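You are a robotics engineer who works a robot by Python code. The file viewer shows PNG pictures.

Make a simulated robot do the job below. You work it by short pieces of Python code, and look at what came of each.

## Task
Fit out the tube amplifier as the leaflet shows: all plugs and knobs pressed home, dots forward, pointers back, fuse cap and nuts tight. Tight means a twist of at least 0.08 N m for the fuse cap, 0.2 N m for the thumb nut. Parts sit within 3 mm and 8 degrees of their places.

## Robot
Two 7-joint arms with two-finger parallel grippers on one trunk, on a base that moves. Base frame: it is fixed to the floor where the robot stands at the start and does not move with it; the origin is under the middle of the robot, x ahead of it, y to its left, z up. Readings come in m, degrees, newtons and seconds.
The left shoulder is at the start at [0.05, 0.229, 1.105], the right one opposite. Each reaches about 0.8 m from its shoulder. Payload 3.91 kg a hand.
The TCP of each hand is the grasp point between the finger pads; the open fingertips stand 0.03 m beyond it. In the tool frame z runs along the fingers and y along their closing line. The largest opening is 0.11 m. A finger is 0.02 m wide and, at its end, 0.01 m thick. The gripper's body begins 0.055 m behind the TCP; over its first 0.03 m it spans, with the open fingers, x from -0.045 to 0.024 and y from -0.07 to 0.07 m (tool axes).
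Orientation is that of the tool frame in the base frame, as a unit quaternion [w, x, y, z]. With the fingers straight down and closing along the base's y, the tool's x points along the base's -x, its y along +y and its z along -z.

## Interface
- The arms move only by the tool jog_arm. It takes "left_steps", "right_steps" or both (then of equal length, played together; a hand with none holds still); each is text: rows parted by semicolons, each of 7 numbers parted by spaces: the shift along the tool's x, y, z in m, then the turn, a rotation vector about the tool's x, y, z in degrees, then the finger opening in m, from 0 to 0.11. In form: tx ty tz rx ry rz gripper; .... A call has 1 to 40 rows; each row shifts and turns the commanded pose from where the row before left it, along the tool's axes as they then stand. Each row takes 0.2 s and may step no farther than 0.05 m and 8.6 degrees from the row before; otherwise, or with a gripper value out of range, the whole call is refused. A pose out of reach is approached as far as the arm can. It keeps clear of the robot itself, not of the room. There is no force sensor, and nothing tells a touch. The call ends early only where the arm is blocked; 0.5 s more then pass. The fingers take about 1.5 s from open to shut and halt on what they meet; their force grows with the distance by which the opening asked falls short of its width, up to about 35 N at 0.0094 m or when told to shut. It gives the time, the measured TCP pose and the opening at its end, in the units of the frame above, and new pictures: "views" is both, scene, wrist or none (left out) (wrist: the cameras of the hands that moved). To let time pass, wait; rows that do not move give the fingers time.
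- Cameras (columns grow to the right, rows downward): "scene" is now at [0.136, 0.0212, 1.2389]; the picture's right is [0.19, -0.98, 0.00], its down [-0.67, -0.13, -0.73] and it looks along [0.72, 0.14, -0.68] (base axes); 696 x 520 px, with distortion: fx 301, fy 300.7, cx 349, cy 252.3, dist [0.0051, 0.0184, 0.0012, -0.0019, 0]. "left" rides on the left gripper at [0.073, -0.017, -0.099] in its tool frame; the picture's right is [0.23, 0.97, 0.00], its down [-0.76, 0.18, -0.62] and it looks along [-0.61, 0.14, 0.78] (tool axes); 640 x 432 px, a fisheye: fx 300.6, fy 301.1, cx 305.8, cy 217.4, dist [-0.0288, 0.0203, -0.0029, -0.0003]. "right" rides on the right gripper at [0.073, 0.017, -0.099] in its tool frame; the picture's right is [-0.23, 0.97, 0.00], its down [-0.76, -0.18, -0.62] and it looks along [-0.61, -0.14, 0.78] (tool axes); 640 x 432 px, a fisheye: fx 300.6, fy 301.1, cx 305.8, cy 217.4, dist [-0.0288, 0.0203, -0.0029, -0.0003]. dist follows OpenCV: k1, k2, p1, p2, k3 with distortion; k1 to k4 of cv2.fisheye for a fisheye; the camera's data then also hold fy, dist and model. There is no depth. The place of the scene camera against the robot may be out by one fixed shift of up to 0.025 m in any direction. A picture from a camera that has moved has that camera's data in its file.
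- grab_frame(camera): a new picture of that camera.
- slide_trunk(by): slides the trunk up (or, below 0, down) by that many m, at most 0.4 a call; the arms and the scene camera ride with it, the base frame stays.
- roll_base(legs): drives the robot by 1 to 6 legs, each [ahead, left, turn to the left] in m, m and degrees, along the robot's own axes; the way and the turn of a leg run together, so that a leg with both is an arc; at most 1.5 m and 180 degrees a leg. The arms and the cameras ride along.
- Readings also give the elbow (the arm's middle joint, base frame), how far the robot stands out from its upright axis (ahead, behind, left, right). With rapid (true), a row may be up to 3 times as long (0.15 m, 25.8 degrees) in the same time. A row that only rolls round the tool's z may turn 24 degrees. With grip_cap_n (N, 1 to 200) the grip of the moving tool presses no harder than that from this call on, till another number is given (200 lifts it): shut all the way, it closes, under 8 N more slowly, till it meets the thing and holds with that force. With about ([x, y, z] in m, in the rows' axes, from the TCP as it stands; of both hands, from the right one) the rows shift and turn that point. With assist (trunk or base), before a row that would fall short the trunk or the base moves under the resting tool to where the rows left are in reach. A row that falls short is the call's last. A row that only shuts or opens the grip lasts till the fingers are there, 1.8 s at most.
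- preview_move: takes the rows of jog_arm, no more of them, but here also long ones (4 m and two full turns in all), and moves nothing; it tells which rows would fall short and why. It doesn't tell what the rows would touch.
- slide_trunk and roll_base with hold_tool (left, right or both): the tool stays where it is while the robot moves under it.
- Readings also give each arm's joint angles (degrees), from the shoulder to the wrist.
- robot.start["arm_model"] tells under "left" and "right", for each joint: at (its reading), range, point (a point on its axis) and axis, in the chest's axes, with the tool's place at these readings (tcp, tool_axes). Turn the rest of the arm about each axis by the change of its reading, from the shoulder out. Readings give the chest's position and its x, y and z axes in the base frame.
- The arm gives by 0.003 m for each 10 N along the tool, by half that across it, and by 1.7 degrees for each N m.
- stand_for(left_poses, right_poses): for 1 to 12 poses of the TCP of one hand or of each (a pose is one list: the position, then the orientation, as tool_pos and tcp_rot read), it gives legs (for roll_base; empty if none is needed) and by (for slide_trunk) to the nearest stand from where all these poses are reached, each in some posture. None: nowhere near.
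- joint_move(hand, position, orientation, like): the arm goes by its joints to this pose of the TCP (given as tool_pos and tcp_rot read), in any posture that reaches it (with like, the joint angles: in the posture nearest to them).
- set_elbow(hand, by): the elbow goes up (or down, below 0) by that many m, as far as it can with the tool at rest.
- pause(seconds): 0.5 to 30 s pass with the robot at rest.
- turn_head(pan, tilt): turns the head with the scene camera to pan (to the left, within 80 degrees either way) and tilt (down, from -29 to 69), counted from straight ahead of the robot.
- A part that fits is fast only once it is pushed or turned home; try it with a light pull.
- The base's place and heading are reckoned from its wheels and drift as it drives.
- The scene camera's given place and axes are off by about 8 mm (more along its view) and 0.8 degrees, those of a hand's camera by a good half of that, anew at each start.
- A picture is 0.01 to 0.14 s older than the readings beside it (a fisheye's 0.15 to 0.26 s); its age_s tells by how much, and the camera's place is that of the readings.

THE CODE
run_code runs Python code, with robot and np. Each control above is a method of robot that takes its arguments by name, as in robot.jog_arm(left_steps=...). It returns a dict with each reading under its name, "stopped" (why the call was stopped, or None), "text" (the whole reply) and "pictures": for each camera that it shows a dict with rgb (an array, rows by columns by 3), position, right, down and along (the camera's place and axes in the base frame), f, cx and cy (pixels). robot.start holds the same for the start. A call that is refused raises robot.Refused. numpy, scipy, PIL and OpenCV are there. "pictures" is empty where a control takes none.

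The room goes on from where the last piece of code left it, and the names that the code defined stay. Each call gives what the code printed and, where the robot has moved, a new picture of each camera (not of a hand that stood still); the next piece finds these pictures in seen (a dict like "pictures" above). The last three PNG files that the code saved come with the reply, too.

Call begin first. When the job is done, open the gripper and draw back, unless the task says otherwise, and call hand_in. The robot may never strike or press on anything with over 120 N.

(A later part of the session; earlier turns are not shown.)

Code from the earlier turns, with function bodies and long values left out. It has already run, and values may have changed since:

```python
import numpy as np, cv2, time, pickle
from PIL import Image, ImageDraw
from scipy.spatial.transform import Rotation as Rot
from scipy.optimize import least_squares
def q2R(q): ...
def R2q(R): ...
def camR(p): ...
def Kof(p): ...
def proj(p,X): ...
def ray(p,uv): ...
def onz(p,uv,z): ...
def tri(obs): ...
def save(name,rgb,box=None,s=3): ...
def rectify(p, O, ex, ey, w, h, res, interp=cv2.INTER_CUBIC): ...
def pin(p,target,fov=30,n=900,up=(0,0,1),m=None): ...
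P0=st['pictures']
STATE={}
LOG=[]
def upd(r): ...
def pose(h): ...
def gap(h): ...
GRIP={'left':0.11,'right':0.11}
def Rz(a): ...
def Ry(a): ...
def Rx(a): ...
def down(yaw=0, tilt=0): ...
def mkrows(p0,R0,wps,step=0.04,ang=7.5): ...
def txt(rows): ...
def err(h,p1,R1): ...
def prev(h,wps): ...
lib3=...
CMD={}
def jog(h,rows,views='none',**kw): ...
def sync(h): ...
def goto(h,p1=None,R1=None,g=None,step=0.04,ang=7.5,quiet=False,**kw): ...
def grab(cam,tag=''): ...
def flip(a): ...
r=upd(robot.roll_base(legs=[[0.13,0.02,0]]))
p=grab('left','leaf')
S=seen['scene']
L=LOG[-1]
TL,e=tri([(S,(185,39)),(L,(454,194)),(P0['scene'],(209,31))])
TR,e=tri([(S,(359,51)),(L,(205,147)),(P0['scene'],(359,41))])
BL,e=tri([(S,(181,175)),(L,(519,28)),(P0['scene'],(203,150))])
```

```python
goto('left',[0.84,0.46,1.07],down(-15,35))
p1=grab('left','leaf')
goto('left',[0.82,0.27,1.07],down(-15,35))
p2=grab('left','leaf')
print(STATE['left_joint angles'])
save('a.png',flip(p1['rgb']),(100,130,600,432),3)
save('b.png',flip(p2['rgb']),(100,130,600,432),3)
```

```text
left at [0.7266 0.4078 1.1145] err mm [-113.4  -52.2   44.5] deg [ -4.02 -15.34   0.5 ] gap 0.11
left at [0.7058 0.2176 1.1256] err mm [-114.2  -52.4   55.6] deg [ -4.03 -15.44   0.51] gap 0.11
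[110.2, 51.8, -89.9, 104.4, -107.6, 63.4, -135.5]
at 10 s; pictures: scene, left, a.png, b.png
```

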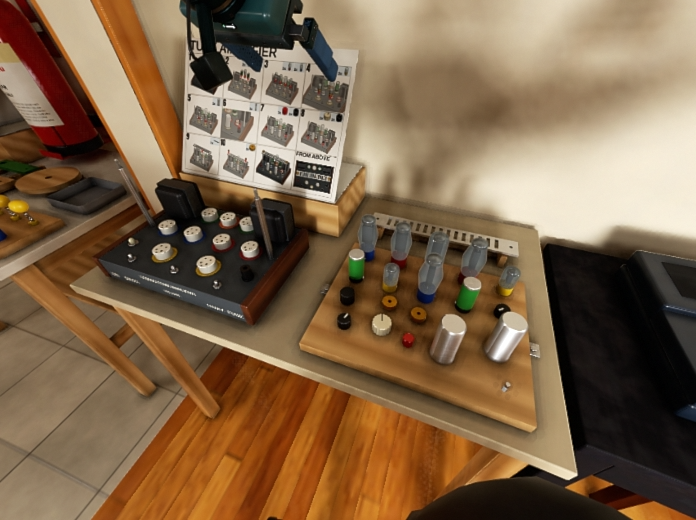

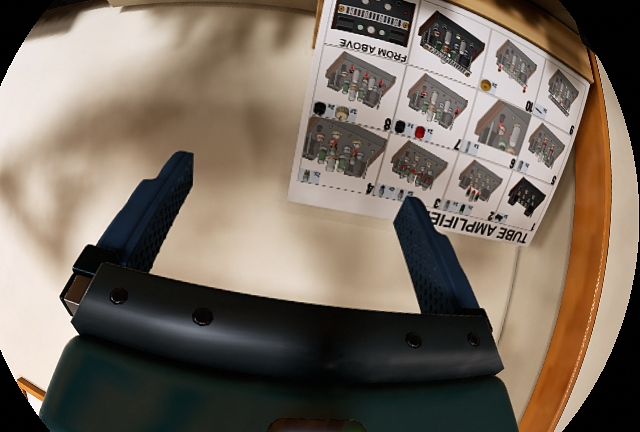

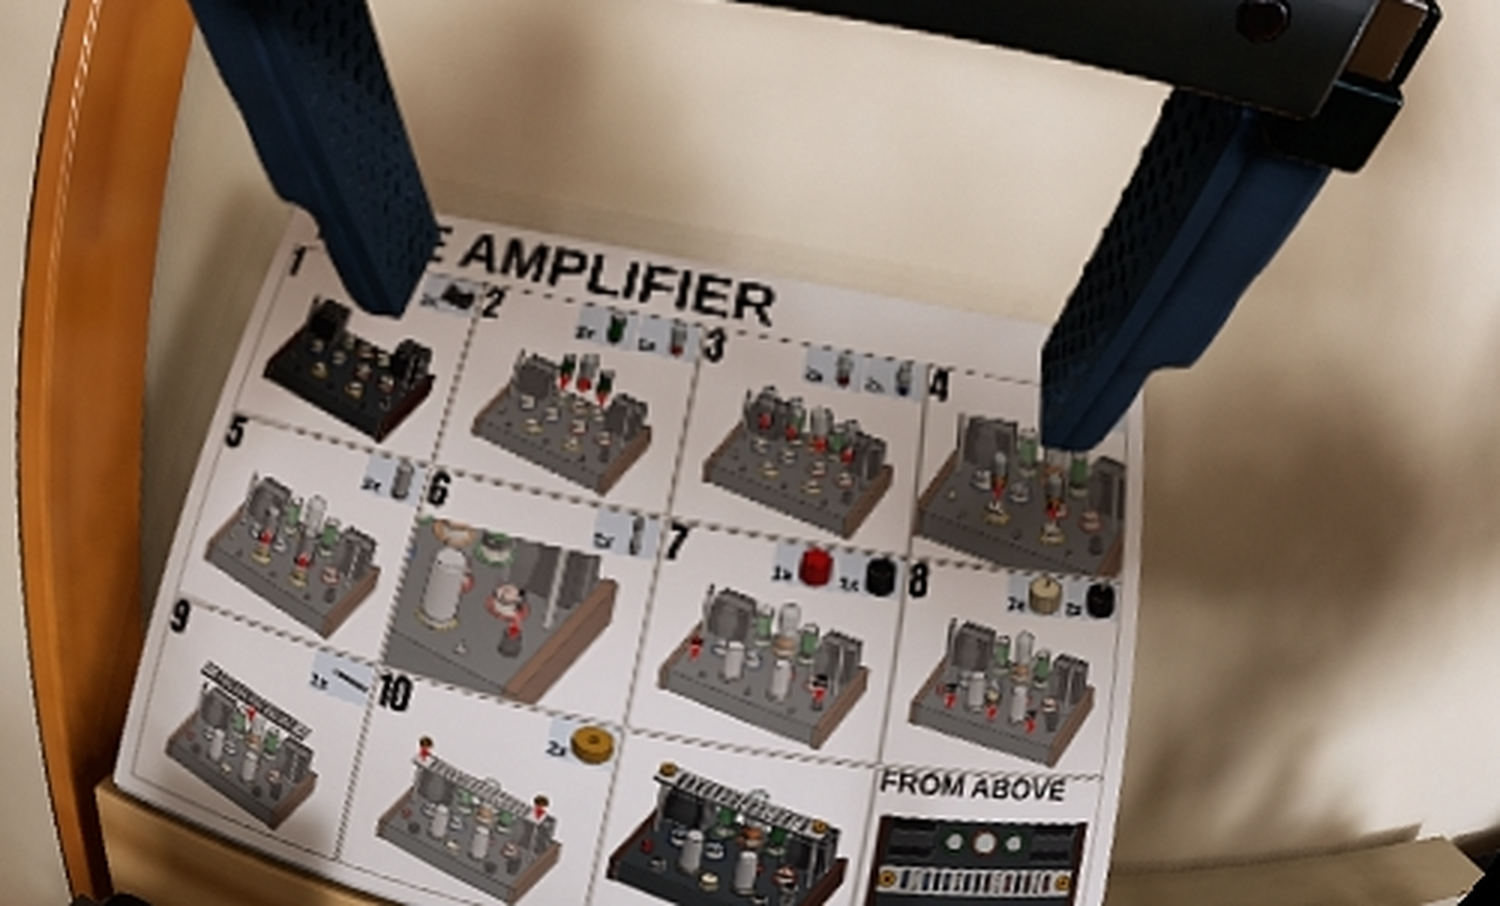

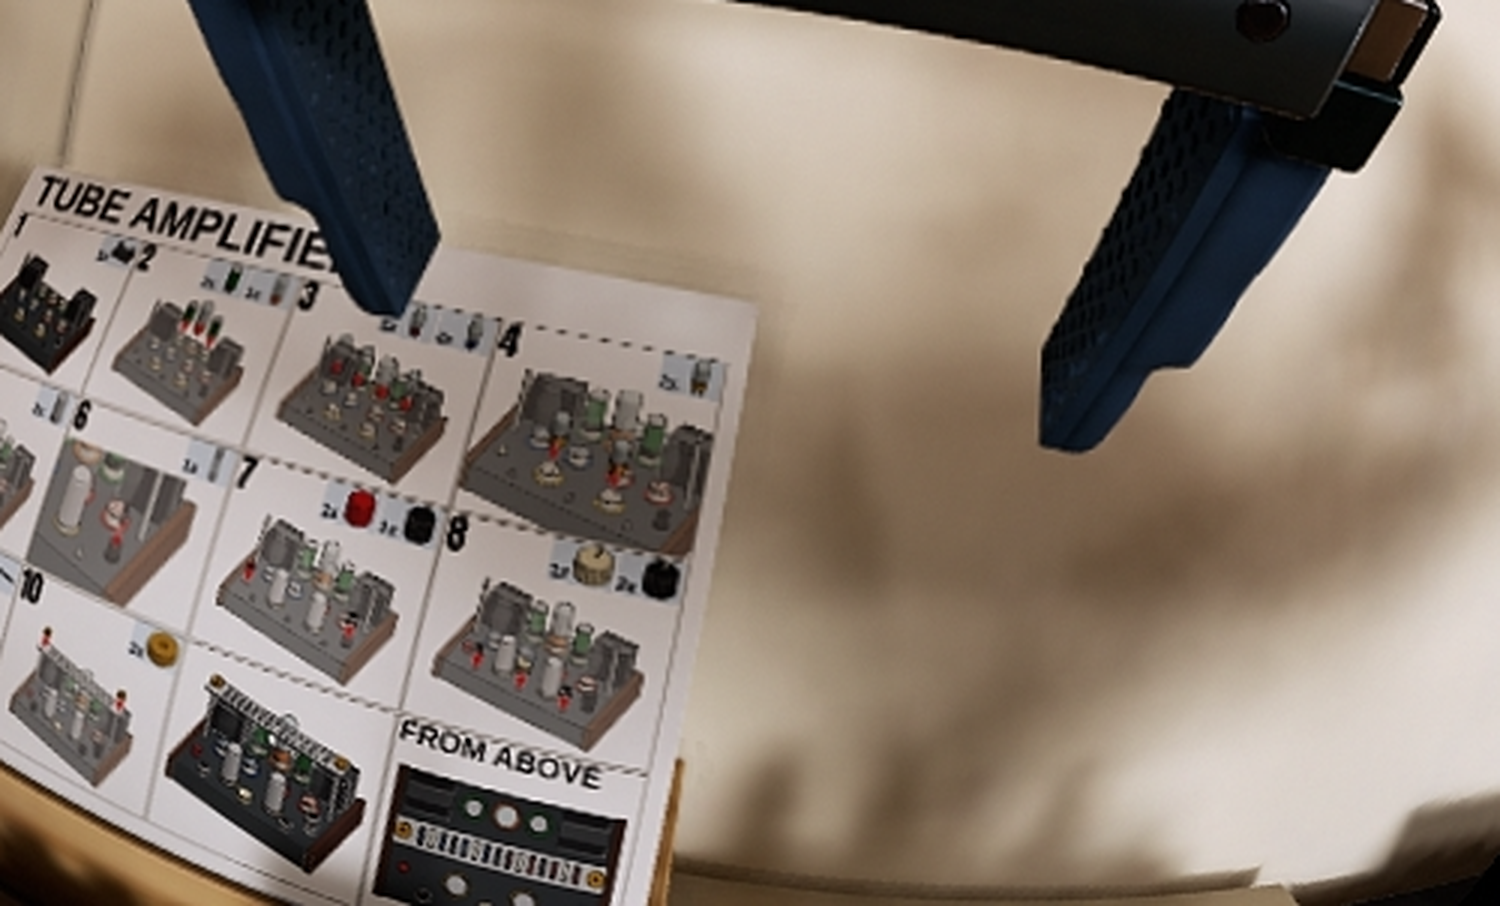

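```python
lib4 = r'''
class Short(Exception): pass
def jog(h,rows,views='none',tol=7,**kw):
    for i in range(0,len(rows),40):
        ch=rows[i:i+40]
        r=upd(robot.jog_arm(**{h+'_steps':txt(ch)},views=views,**kw))
        GRIP[h]=ch[-1][6]
        p,R=CMD[h]
        for w in ch:
            p=p+R@np.array(w[:3]); R=R@Rot.from_rotvec(np.radians(w[3:6])).as_matrix()
        CMD[h]=(p,R)
        e=err(h,p,R)
        extra=[l for l in r['text'].split('\n') if not any(l.startswith(s) for s in('time','left_','right_','trunk travel','robot x','stands out','chest','head pan','left joints allow','right joints allow'))]
        if extra: print('NOTE',extra)
        if r.get('stopped') or np.linalg.norm(e[0])>tol or np.linalg.norm(e[1])>tol*0.5:
            print(r['text'][:900]); print('cmd',p,'err',e); CMD[h]=pose(h); raise Short()
    return r
def prev(h,wps):
    p,R=CMD[h]; rows=mkrows(p,R,[(w[0],w[1],GRIP[h]) for w in wps],0.3,40)
    r=robot.preview_move(**{h+'_steps':txt(rows)}); print(r['text']); return r
'''
open('lib4.py','w').write(lib4); exec(lib4)
sync('left')
print(p1['q'])
r=prev('left',[([0.82,0.27,1.07],down(-10,35)),([0.85,0.46,1.07],down(-5,35))])
print(r.keys())
```

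```text
[108.8, 68.2, -91.1, 88.4, -89.4, 55.9, -172.5]
left hand would fall short: row 2 (row 2: joint 7 at its end (1 is at the shoulder); short by 0.115 m and 3.0 degrees; another posture of the arm reaches the last pose; with assist the robot looks for a place from which the rows are in reach)
dict_keys(['stopped', 'text', 'left hand would fall short', 'pictures'])
at 10 s; pictures: scene
```

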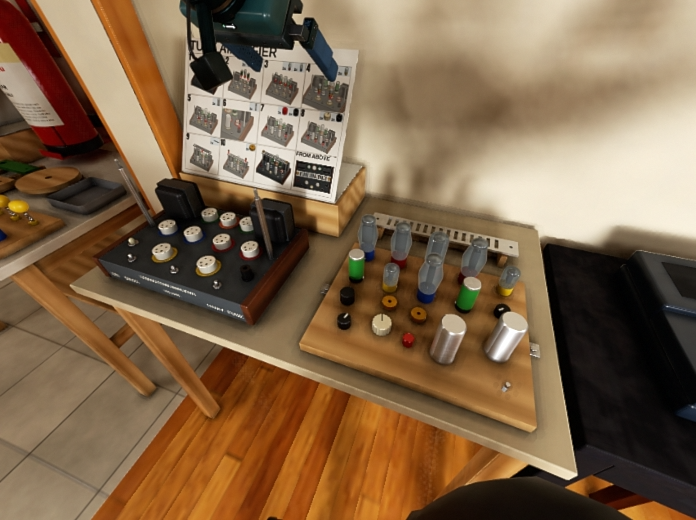

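```python
lib5 = r'''
AM=robot.start['arm_model']
def fk(h,q):
    m=AM[h]; R=np.eye(3); t=np.zeros(3); pts=[]
    for i in range(7):
        a=np.array(m['axis'][i]); a/=np.linalg.norm(a); c=np.array(m['point'][i])
        pts.append(R@c+t)
        Ri=Rot.from_rotvec(a*np.radians(q[i]-m['at'][i])).as_matrix()
        t=R@(c-Ri@c)+t; R=R@Ri
    return R@np.array(m['tcp'])+t, R@np.array(m['tool_axes']).T, np.array(pts)
def ik(h,p,R,q0,chest,elz=None):
    lo,hi=np.array(AM[h]['range']).T
    def f(q):
        a,B,pts=fk(h,q)
        r=list((a+chest-p)*1000)+list(np.degrees(Rot.from_matrix(B@R.T).as_rotvec())*3)
        r+=list((q-q0)*0.002)
        if elz is not None: r.append((pts[3][2]-elz)*10)
        return r
    s=least_squares(f,np.clip(q0,lo+.1,hi-.1),bounds=(lo,hi))
    return s.x.round(0),round(float(np.linalg.norm(s.fun[:6])),1)
'''
open('lib5.py','w').write(lib5); exec(lib5)
q0=np.array([99.6, 54.6, -82.9, 110.0, -79.5, 102.0, -123.0])
for ch in ([0.15,0.1,1.105],[0.15,0.22,1.105],[0.15,0.22,1.2],[0.17,0.28,1.15]):
    print(ch)
    for p,y in (([0.68,0.52,0.9],-8),([0.68,0.52,1.05],-8),([0.57,0.5,0.86],-8),([0.75,0.42,0.9],-8),([0.62,0.3,0.86],-8),([0.5,-0.14,0.8],82),([0.68,-0.13,0.85],82),([0.68,-0.13,0.85],-8),([0.75,-0.03,0.8],82),([0.6,0.12,0.8],82)):
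        print('  ',p,y,*ik('left',np.array(p),down(y),q0,np.array(ch),elz=0.0))
```

```text
[0.15, 0.1, 1.105]
   [0.68, 0.52, 0.9] -8 [  89.   57.  -92.   73.  -90.   87. -172.] 2.2
   [0.68, 0.52, 1.05] -8 [ 102.   54.  -84.   68.  -90.  107. -172.] 6.7
   [0.57, 0.5, 0.86] -8 [  92.   75. -103.  103.  -92.   80. -160.] 0.0
   [0.75, 0.42, 0.9] -8 [  90.   37.  -94.   56.  -88.   87. -169.] 0.0
   [0.62, 0.3, 0.86] -8 [  91.   44. -101.  100.  -91.   80. -133.] 0.0
   [0.5, -0.14, 0.8] 82 [  69.  -23.  -90.   63. -111.   83.  -12.] 21.3
   [0.68, -0.13, 0.85] 82 [ 81. -23. -90.  38. -98.  73. -37.] 54.2
   [0.68, -0.13, 0.85] -8 [  81.  -23.  -90.   38.  -98.   73. -127.] 54.2
   [0.75, -0.03, 0.8] 82 [ 77. -23. -90.  18. -99.  71. -56.] 39.9
   [0.6, 0.12, 0.8] 82 [  91.   13. -113.   88.  -88.   67.  -24.] 0.0
[0.15, 0.22, 1.105]
   [0.68, 0.52, 0.9] -8 [  90.   49.  -93.   82.  -89.   87. -154.] 0.0
   [0.68, 0.52, 1.05] -8 [  90.   43.  -65.   77.  -96.  115. -156.] 0.0
   [0.57, 0.5, 0.86] -8 [  91.   62. -102.  111.  -93.   80. -138.] 0.0
   [0.75, 0.42, 0.9] -8 [  90.   26.  -94.   59.  -88.   87. -155.] 0.0
   [0.62, 0.3, 0.86] -8 [  91.   25. -101.   93.  -90.   79. -121.] 0.0
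   [0.5, -0.14, 0.8] 82 [  66.  -23.  -90.   64. -116.   65.  -10.] 103.5
   [0.68, -0.13, 0.85] 82 [  79.  -23.  -90.   45. -103.   57.  -29.] 128.7
   [0.68, -0.13, 0.85] -8 [  79.  -23.  -90.   45. -103.   57. -119.] 128.7
   [0.75, -0.03, 0.8] 82 [  76.  -23.  -90.   30. -103.   59.  -43.] 98.9
   [0.6, 0.12, 0.8] 82 [  92.   -9. -116.   67.  -78.   67.  -24.] 0.0
[0.15, 0.22, 1.2]
   [0.68, 0.52, 0.9] -8 [  92.   45. -114.   79.  -84.   68. -155.] 0.0
   [0.68, 0.52, 1.05] -8 [  89.   48.  -82.   82.  -92.   98. -155.] 0.0
   [0.57, 0.5, 0.86] -8 [  93.   55. -122.  105.  -97.   61. -136.] 0.0
   [0.75, 0.42, 0.9] -8 [  92.   20. -120.   54.  -70.   68. -159.] 0.0
   [0.62, 0.3, 0.86] -8 [  92.   19. -121.   87.  -86.   60. -121.] 0.0
   [0.5, -0.14, 0.8] 82 [  51.  -23.  -90.   58. -130.   59.  -15.] 109.7
   [0.68, -0.13, 0.85] 82 [  67.  -23.  -90.   42. -113.   51.  -30.] 138.4
   [0.68, -0.13, 0.85] -8 [  67.  -23.  -90.   42. -113.   51. -120.] 138.4
   [0.75, -0.03, 0.8] 82 [  66.  -23.  -90.   27. -111.   50.  -45.] 114.9
   [0.6, 0.12, 0.8] 82 [  90.  -23. -145.   55.  -51.   48.  -35.] 0.0
[0.17, 0.28, 1.15]
   [0.68, 0.52, 0.9] -8 [  91.   44. -102.   89.  -89.   78. -144.] 0.0
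   [0.68, 0.52, 1.05] -8 [  89.   43.  -71.   87.  -92.  107. -144.] 0.0
   [0.57, 0.5, 0.86] -8 [  92.   52. -112.  114.  -98.   71. -125.] 0.0
   [0.75, 0.42, 0.9] -8 [  91.   21. -104.   63.  -83.   78. -146.] 0.0
   [0.62, 0.3, 0.86] -8 [  91.   14. -110.   89.  -89.   71. -114.] 0.0
   [0.5, -0.14, 0.8] 82 [  55.  -23.  -90.   64. -127.   55.  -10.] 147.4
   [0.68, -0.13, 0.85] 82 [  71.  -23.  -90.   48. -111.   49.  -25.] 167.7
   [0.68, -0.13, 0.85] -8 [  71.  -23.  -90.   48. -111.   49. -115.] 167.7
   [0.75, -0.03, 0.8] 82 [  69.  -23.  -90.   35. -110.   51.  -37.] 131.6
   [0.6, 0.12, 0.8] 82 [  85.  -23. -122.   52.  -73.   64.  -26.] 0.0
at 10 s; pictures: none, as the robot has not moved
```

```python
goto('left',[0.82,0.27,1.07],down(-10,30))
p2=grab('left','leaf')
print(STATE['left_joint angles'])
prev('left',[([0.85,0.44,1.06],down(20,30))])
save('a.png',flip(p2['rgb']),(100,130,600,432),3)
print(onz(P0['scene'],[(430,466),(224,379)],0))
```

```text
left at [0.8191 0.2702 1.0669] err mm [-0.9  0.2 -3.1] deg [-0.13  0.1  -0.14] gap 0.11
[104.0, 31.2, -92.1, 55.3, -90.3, 72.0, -165.1]
every row is in reach
[[ 0.4441 -0.2002  0.    ]
 [ 0.5827  0.6362  0.    ]]
at 11 s; pictures: scene, left, a.png
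```

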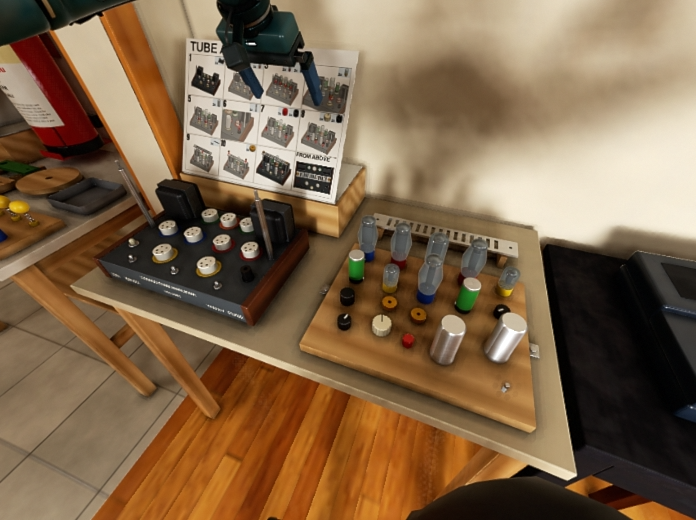

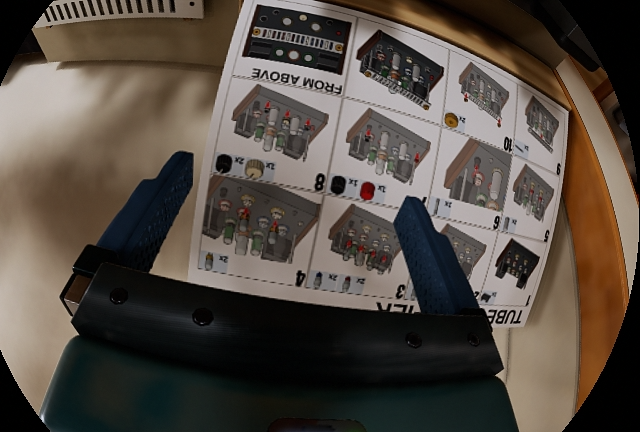

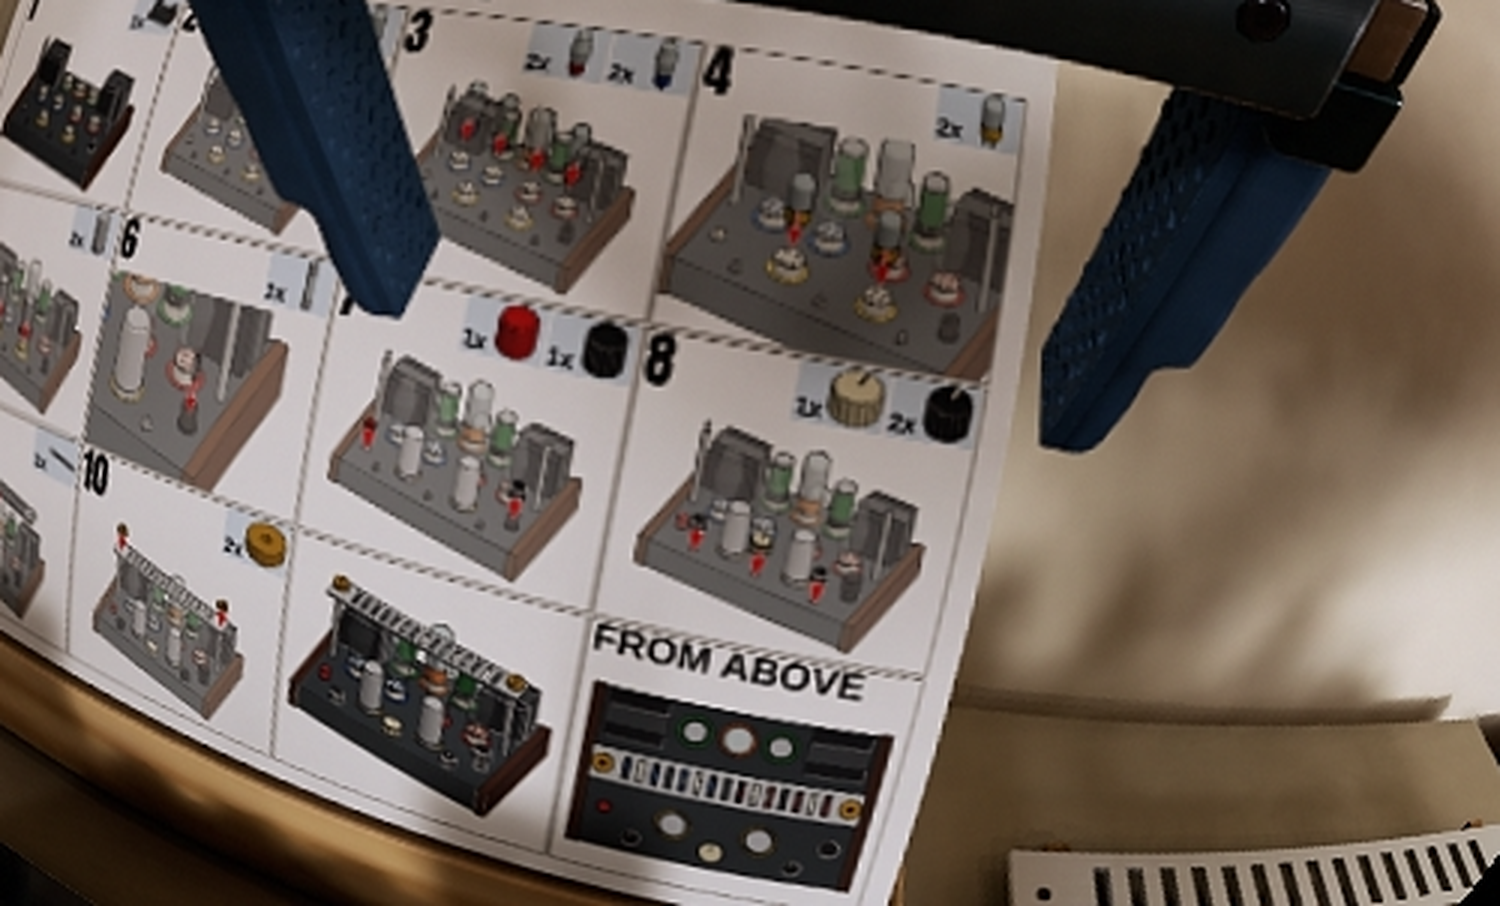

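```python
A,B,C,D=LOG[0],LOG[1],LOG[2],LOG[3]
print(tri([(A,(205,147)),(C,(288,203)),(D,(188,281))]))
print(tri([(A,(454,194)),(C,(529,247)),(D,(525,327))]))
print(tri([(A,(519,28)),(C,(592,79)),(D,(568,110))]))
print(tri([(A,(376,36)),(C,(486,85)),(D,(451,120))]))
print(tri([(A,(309,83)),(C,(420,132)),(D,(367,191))]))
print(tri([(A,(238,72)),(C,(342,113)),(D,(254,169))]))
```

```text
(array([0.9523, 0.1711, 1.1005]), [4.3, 6.5, 16.0])
(array([1.033 , 0.5742, 1.1012]), [1.1, 1.4, 0.6])
(array([0.8922, 0.6013, 0.8384]), [1.8, 2.4, 0.9])
(array([0.8989, 0.3946, 0.9214]), [1.9, 1.4, 1.5])
(array([0.9269, 0.3167, 0.9962]), [1.5, 1.6, 2.7])
(array([0.9106, 0.2201, 0.9965]), [1.1, 2.3, 4.8])
at 11 s; pictures: none, as the robot has not moved
```

```python
r=prev('left',[([0.875,0.36,1.08],down(12,42)),([0.87,0.49,1.06],down(25,38))])
if 'every row' in r['text']:
    goto('left',[0.875,0.36,1.08],down(12,42)); p1=grab('left','leaf')
    goto('left',[0.87,0.49,1.06],down(25,38)); p2=grab('left','leaf')
    ex=np.array([-0.16,-1,0]);ex/=np.linalg.norm(ex); ey=np.array([-0.55,0.085,-1]);ey/=np.linalg.norm(ey)
    Image.fromarray(rectify(p1,[0.95,0.37,1.02],ex,ey,0.3,0.16,0.0002)).save('a.png')
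    Image.fromarray(rectify(p2,[0.94,0.48,0.97],ex,ey,0.26,0.28,0.00022)).save('b.png')
```

```text
left hand would fall short: row 2 (row 2: the arm is stretched; short by 0.031 m and 3.0 degrees; the last pose is in reach with the trunk moved by 0.1 m; with assist the robot looks for a place from which the rows are in reach)
at 11 s; pictures: scene
```

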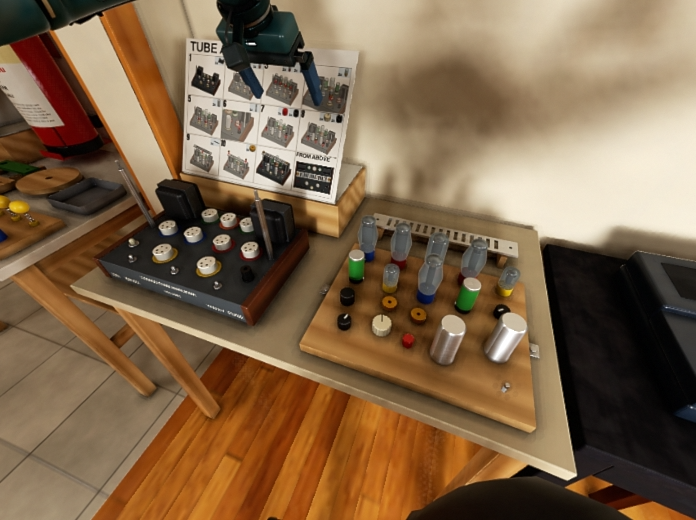

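```python
goto('left',[0.865,0.36,1.08],down(12,42)); p1=grab('left','leaf'); print(p1['q'])
goto('left',[0.835,0.47,1.06],down(25,38)); p2=grab('left','leaf'); print(p2['q'])
ex=np.array([-0.16,-1,0]);ex/=np.linalg.norm(ex); ey=np.array([-0.55,0.085,-1]);ey/=np.linalg.norm(ey)
Image.fromarray(rectify(p1,[0.95,0.37,1.02],ex,ey,0.3,0.16,0.0002)).save('a.png')
Image.fromarray(rectify(p2,[0.94,0.48,0.97],ex,ey,0.26,0.28,0.00022)).save('b.png')
```

```text
left at [0.8665 0.3603 1.0781] err mm [ 1.5  0.3 -1.9] deg [-0.24 -0.22 -0.42] gap 0.11
[103.6, 31.4, -95.7, 46.4, -102.4, 61.6, -149.7]
left at [0.8338 0.4703 1.0592] err mm [-1.2  0.3 -0.8] deg [-0.26  0.07 -0.17] gap 0.11
[103.3, 38.4, -96.9, 43.1, -103.0, 65.7, -147.7]
at 14 s; pictures: scene, left, a.png, b.png
```

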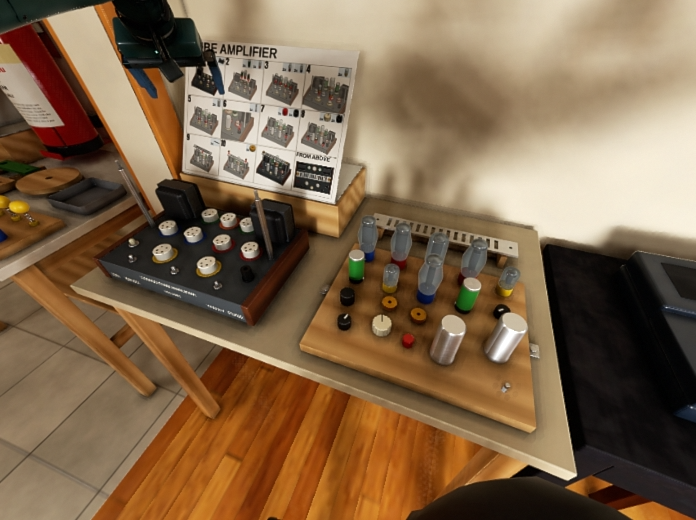

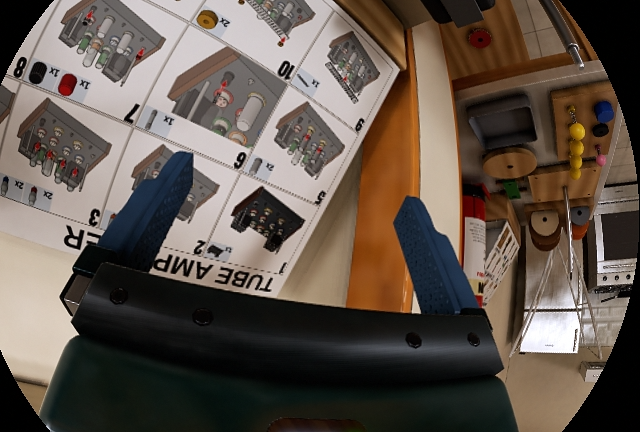

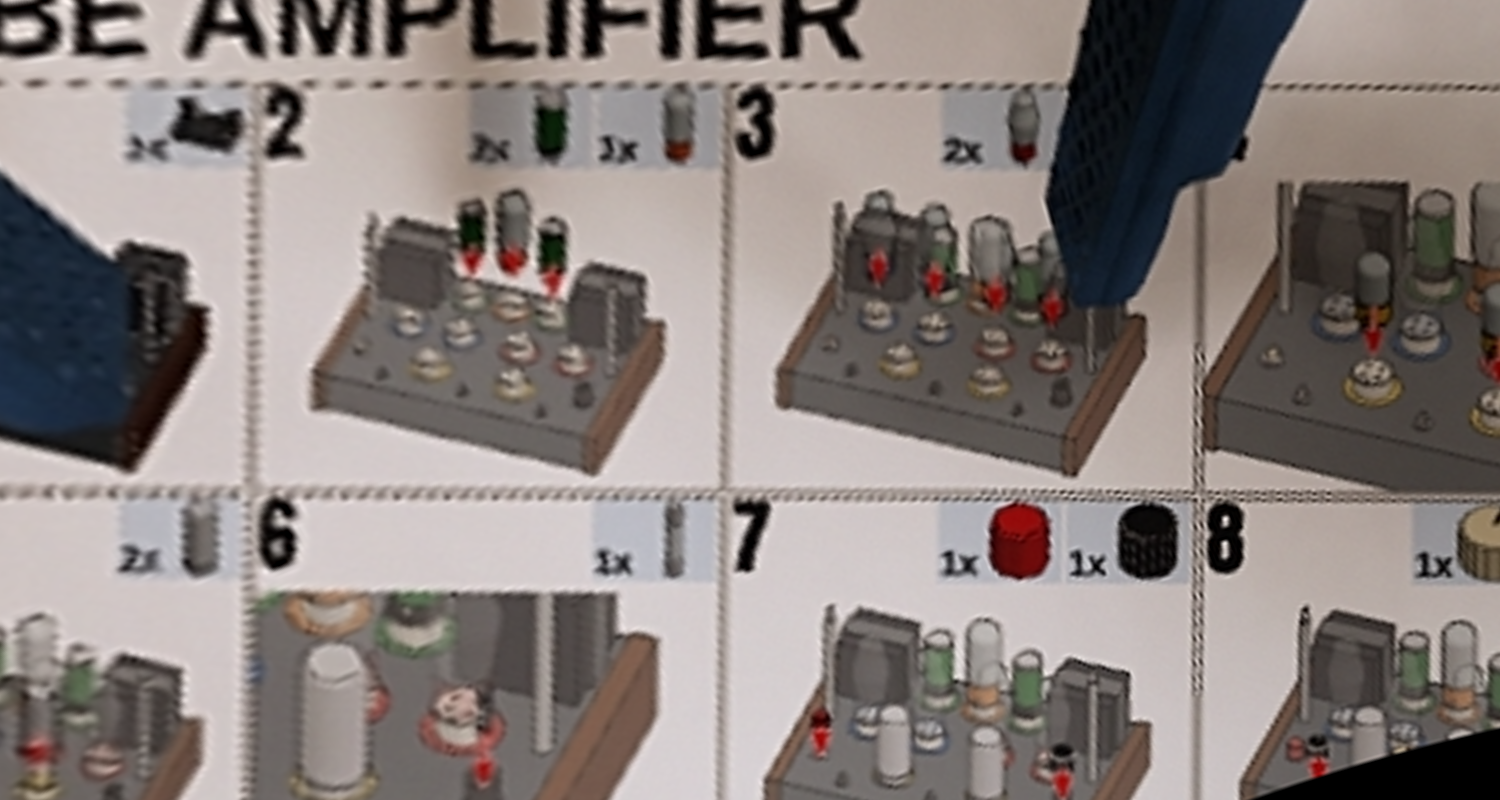

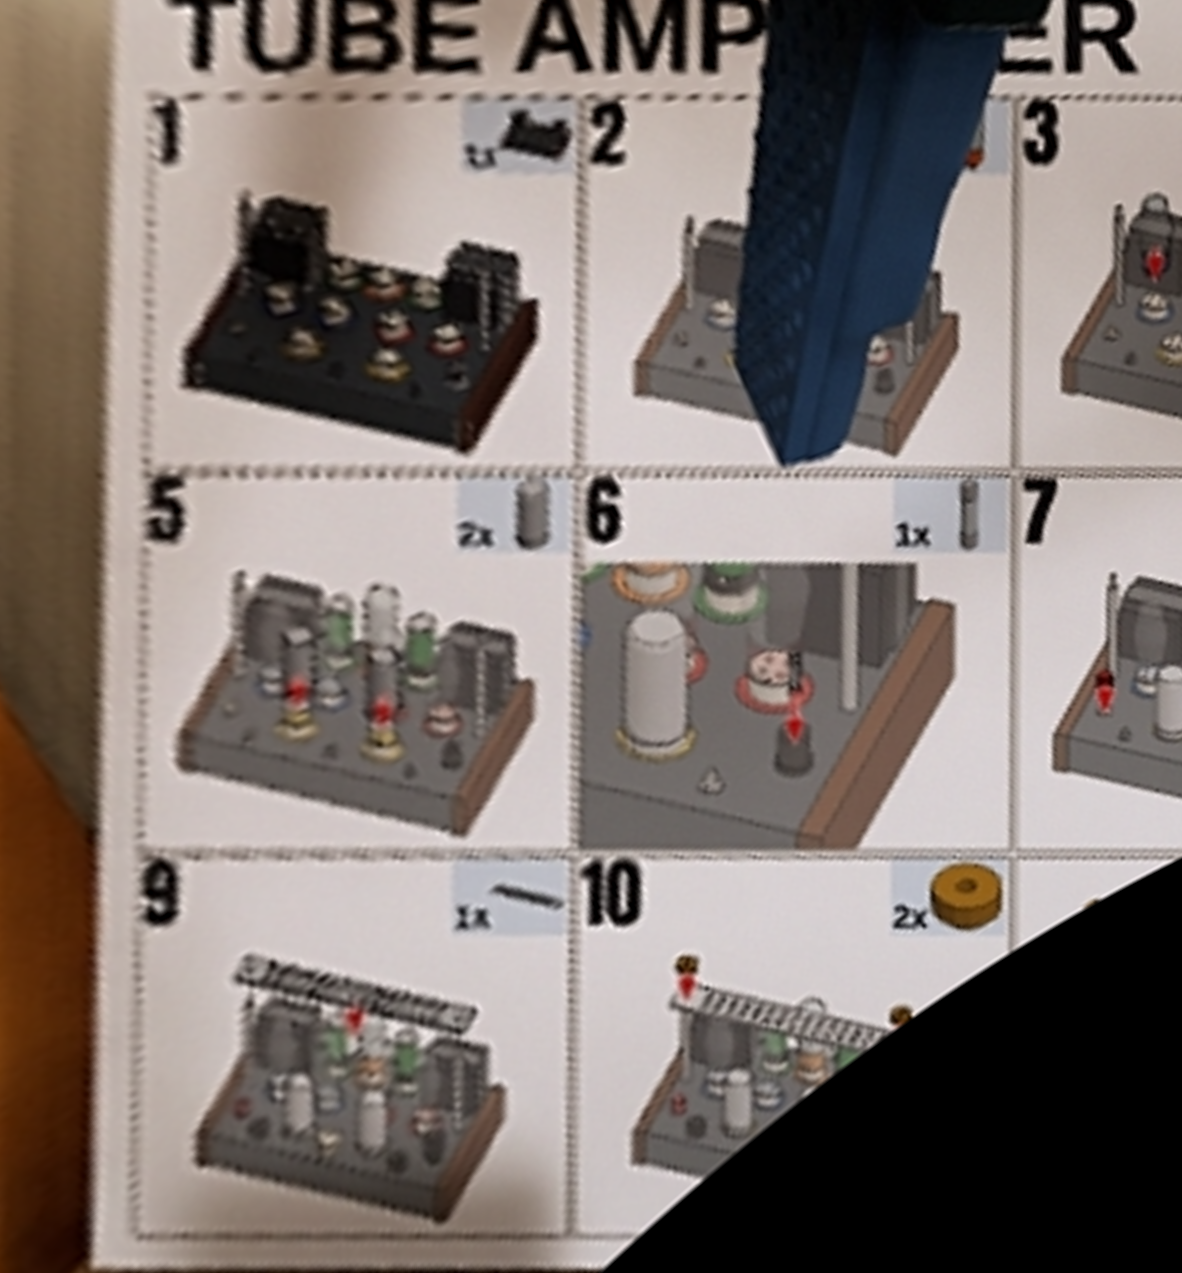

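```python
goto('left',[0.70,0.42,1.08],down(25,15))
SV=[]
for p,y,t in [([0.66,0.42,1.04],10,0),([0.66,0.40,1.04],45,0),([0.66,0.40,1.04],85,0),([0.66,0.40,1.04],130,0),([0.64,0.40,1.04],175,0)]:
    goto('left',p,down(y,t)); robot.pause(seconds=0.5); upd(robot.pause(seconds=0.5)); SV.append(grab('left','amp')); print(SV[-1]['q'])
save('a.png',SV[0]['rgb'],(120,20,520,320),3.5)
save('b.png',SV[2]['rgb'],(120,0,520,320),3.5)
save('c.png',SV[4]['rgb'],(120,0,520,320),3.5)
```

```text
left at [0.6993 0.4215 1.0747] err mm [-0.7  1.5 -5.3] deg [-0.11 -0.21  0.02] gap 0.11
left at [0.6571 0.4211 1.0384] err mm [-2.9  1.1 -1.6] deg [-0.2  -0.36 -0.24] gap 0.11
[107.8, 54.4, -96.1, 71.6, -82.9, 101.0, -152.7]
left at [0.6597 0.3997 1.038 ] err mm [-0.3 -0.3 -2. ] deg [0.06 0.15 0.03] gap 0.11
[109.4, 52.5, -98.3, 72.6, -80.9, 100.4, -115.0]
left at [0.6595 0.4    1.0365] err mm [-0.5  0.  -3.5] deg [ 0.08  0.08 -0.35] gap 0.11
[109.3, 52.5, -98.3, 72.6, -80.8, 100.3, -75.2]
left at [0.6592 0.399  1.0371] err mm [-0.8 -1.  -2.9] deg [-0.1   0.05 -0.05] gap 0.11
[111.3, 52.4, -101.3, 72.7, -79.2, 99.3, -30.4]
left at [0.639  0.3994 1.0371] err mm [-1.  -0.6 -2.9] deg [-0.12 -0.22 -0.04] gap 0.11
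[114.1, 55.9, -103.9, 79.0, -78.0, 98.5, 17.2]
at 27 s; pictures: scene, left, a.png, b.png, c.png
```

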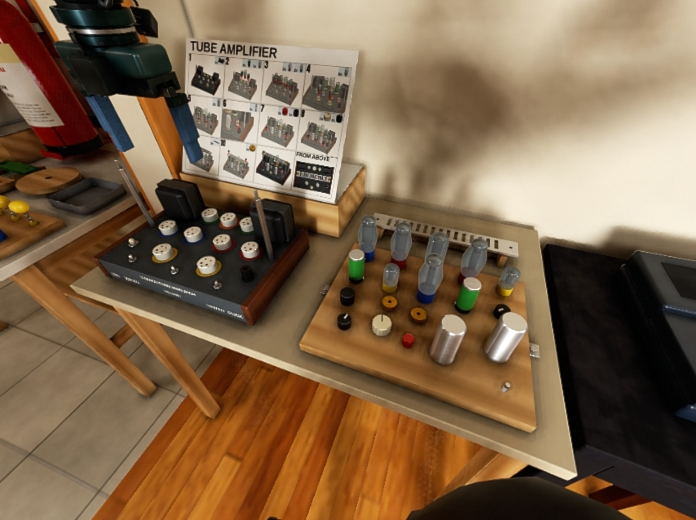

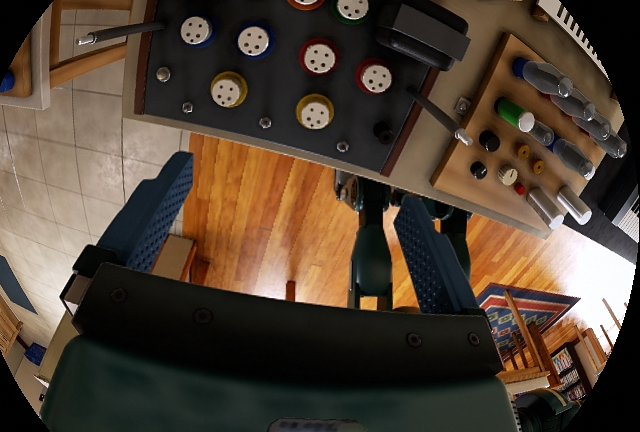

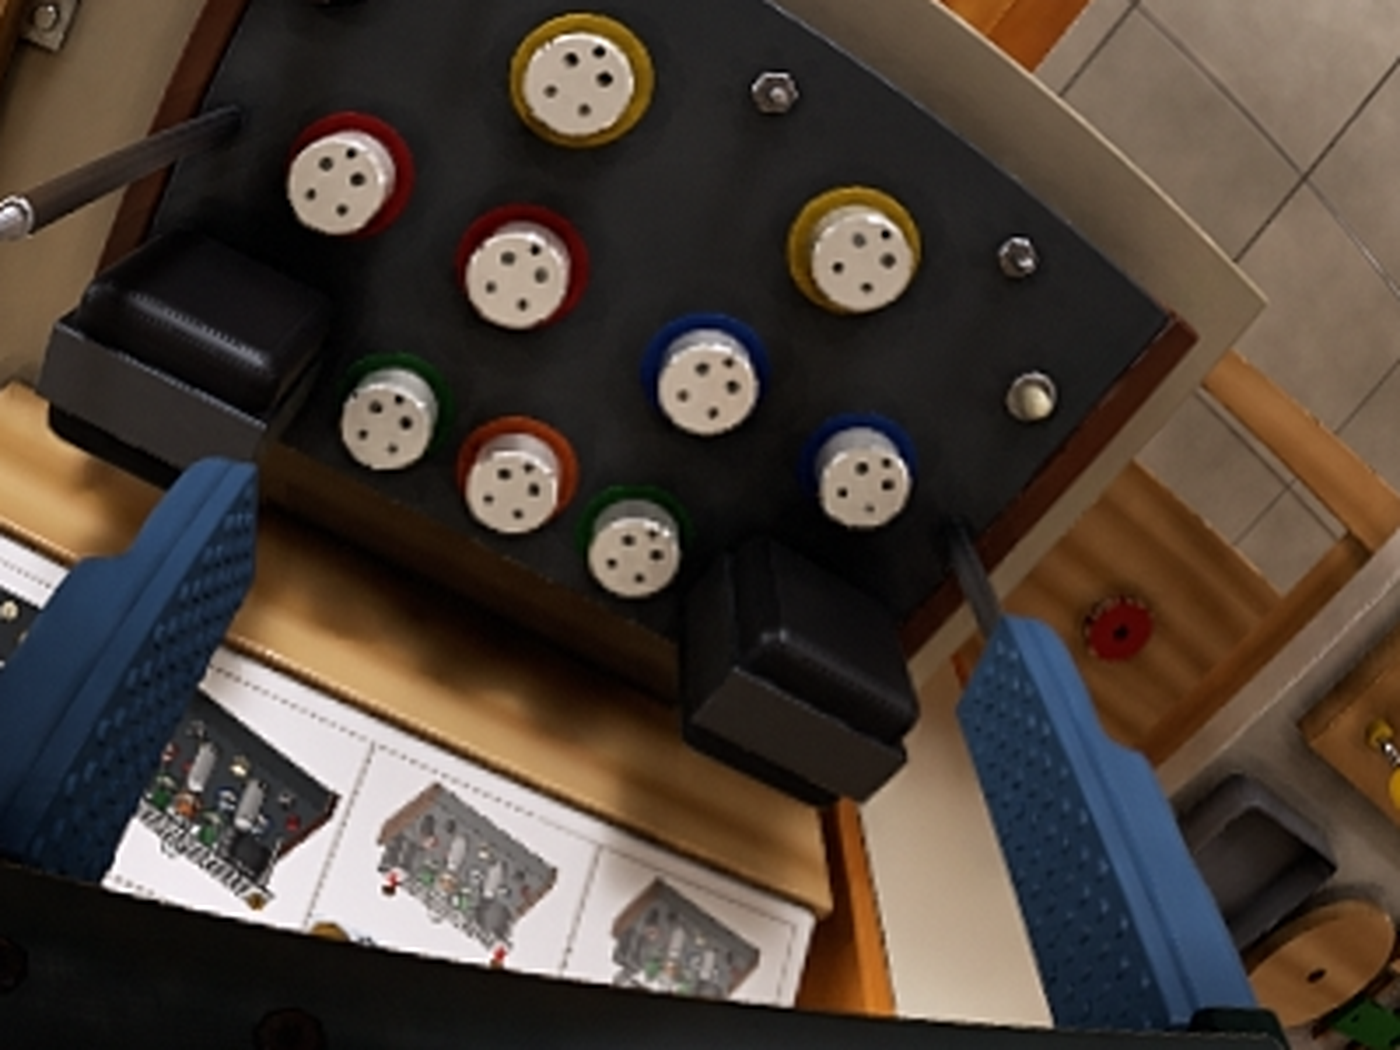

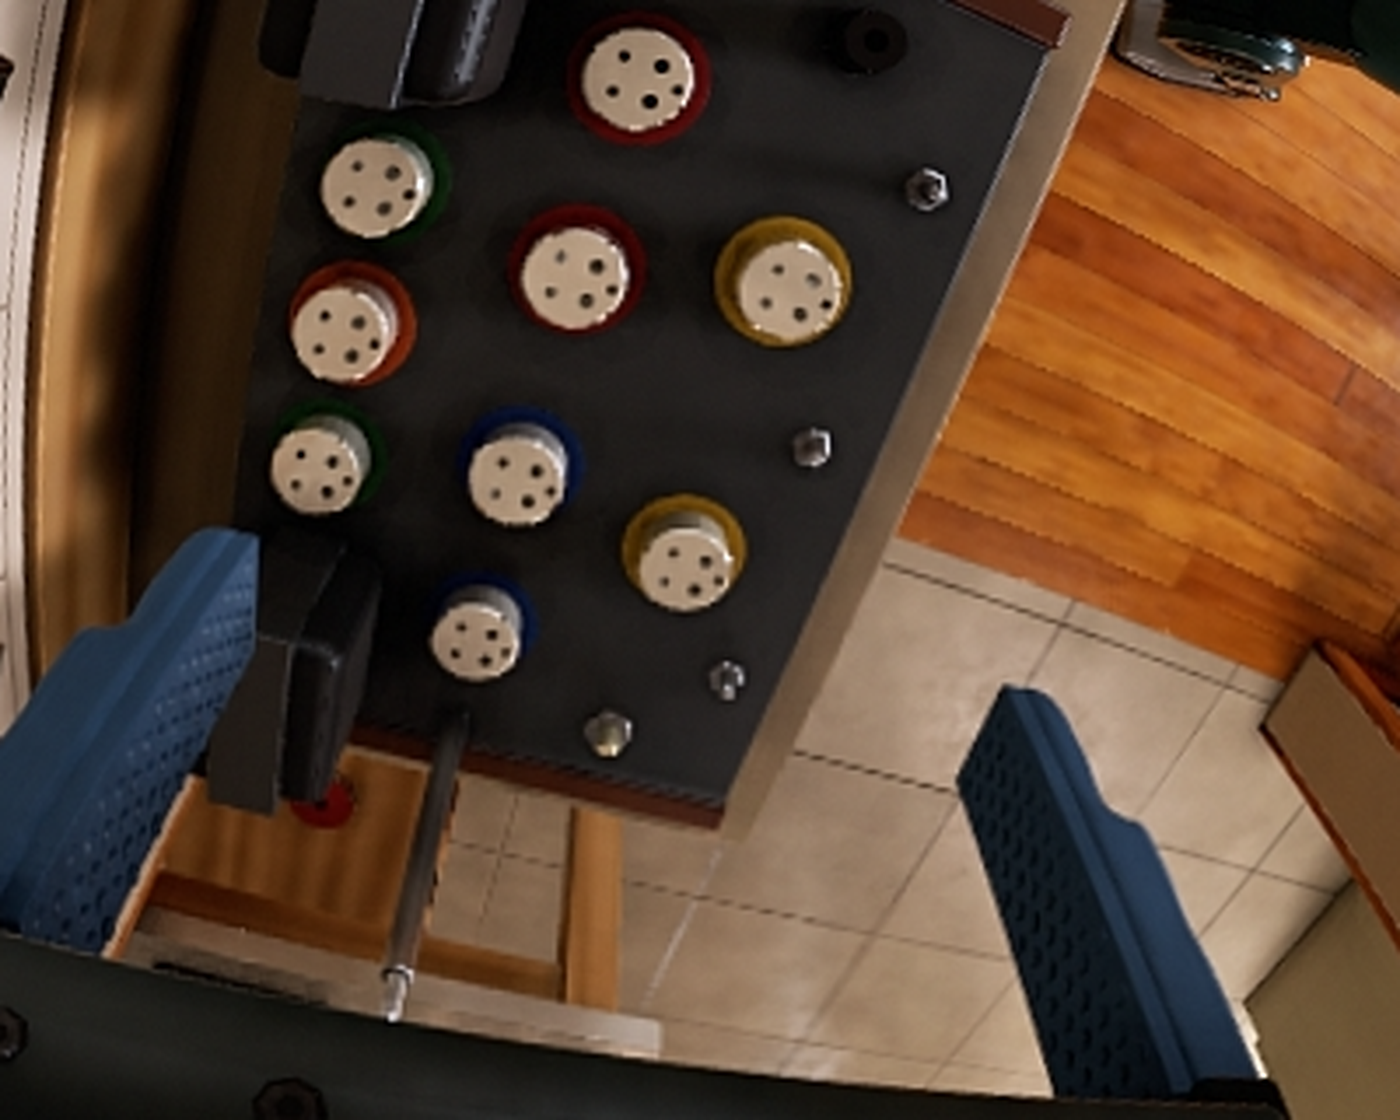

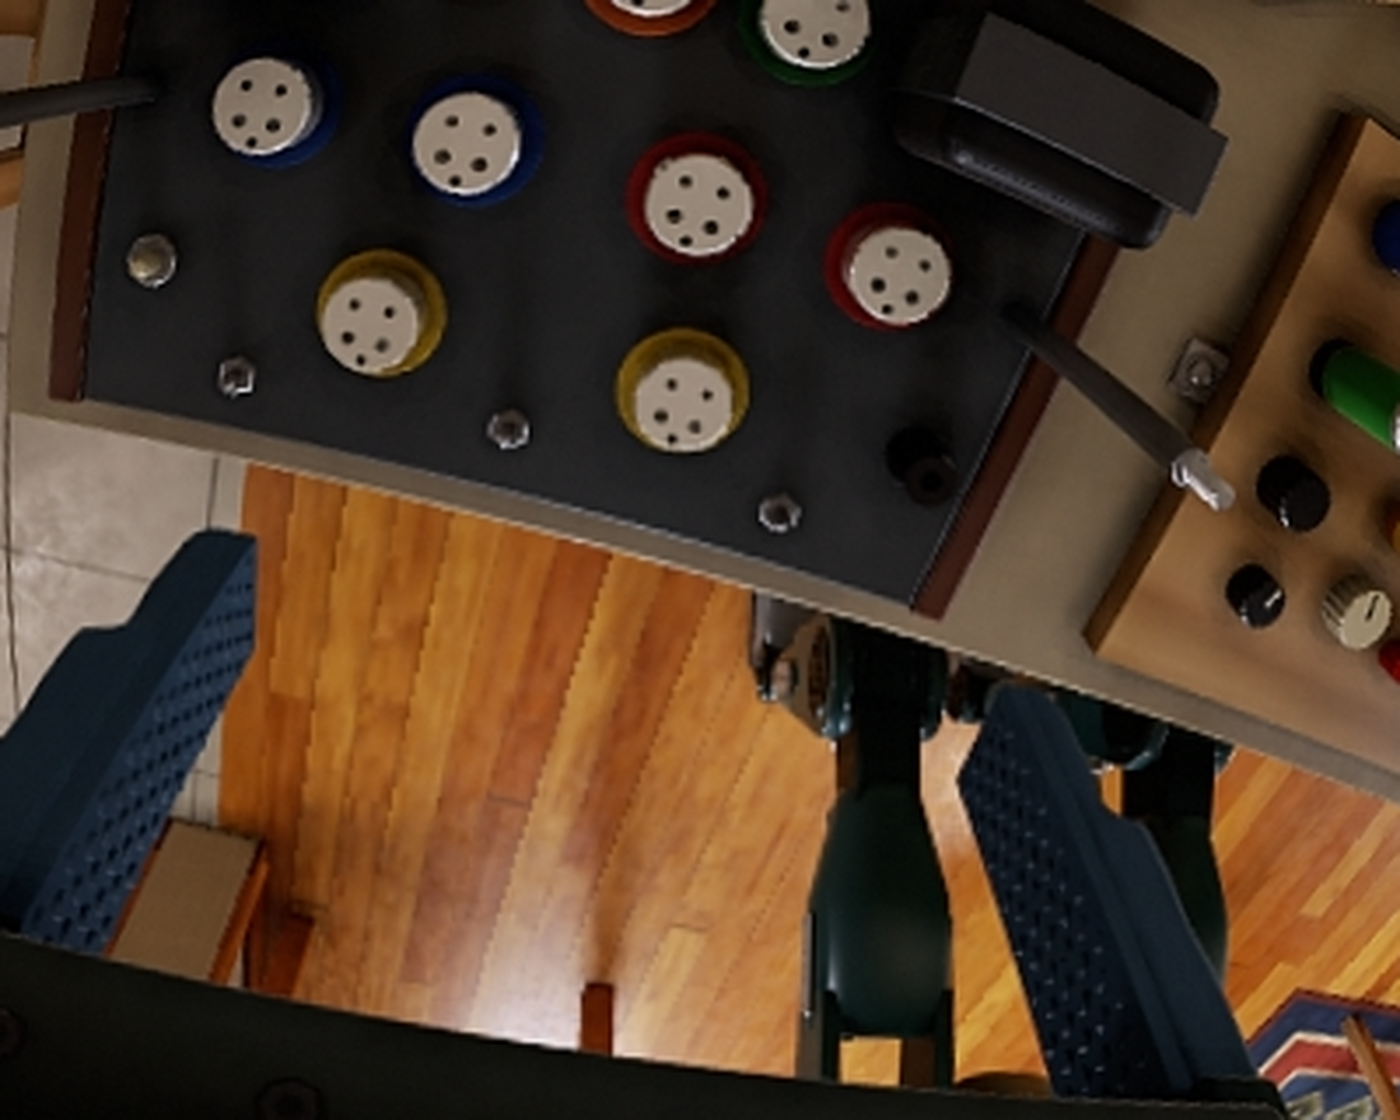

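```python
def c0(x,y): return (120+x/3.5-.36,20+y/3.5-.36)
def c2(x,y): return (120+x/3.5-.36,y/3.5-.36)
names=['gL','O','gR','b1','b2','r1','r2','yL','yR']
o0=[(634,556),(513,488),(385,425),(864,485),(708,387),(517,281),(338,186),(862,260),(580,85)]
o2=[(316,470),(340,334),(371,189),(475,641),(516,482),(576,280),(638,80),(686,568),(790,290)]
o4=[None,None,None,(262,105),(467,143),(698,203),(899,275),(371,326),(684,405)]
SK={}
for n,a,b,c in zip(names,o0,o2,o4):
    o=[(SV[0],c0(*a)),(SV[2],c2(*b))]+([(SV[4],c2(*c))] if c else [])
    SK[n],e=tri(o); print(n,SK[n],e)
zs=np.mean([v[2] for v in SK.values()])
ims=[rectify(p,[0.67,0.41,zs],[0,-1,0],[-1,0,0],0.3,0.22,0.0004) for p in SV[:4]]
Image.fromarray(np.vstack([np.hstack(ims[:2]),np.hstack(ims[2:])])).save('a.png')
```

```text
gL [0.7567 0.4573 0.8412] [1.3, 1.4]
O [0.7497 0.4129 0.8389] [1.8, 2.0]
gR [0.7416 0.3679 0.842 ] [2.0, 2.2]
b1 [0.6991 0.5099 0.8513] [1.6, 3.5, 3.7]
b2 [0.6898 0.4532 0.8507] [1.9, 4.0, 3.8]
r1 [0.6797 0.3909 0.8504] [1.5, 3.6, 3.8]
r2 [0.67   0.3336 0.8497] [1.2, 4.6, 3.9]
yL [0.6361 0.4758 0.8506] [1.7, 3.7, 3.7]
yR [0.6214 0.386  0.8492] [1.0, 4.1, 3.8]
at 27 s; pictures: a.png
```

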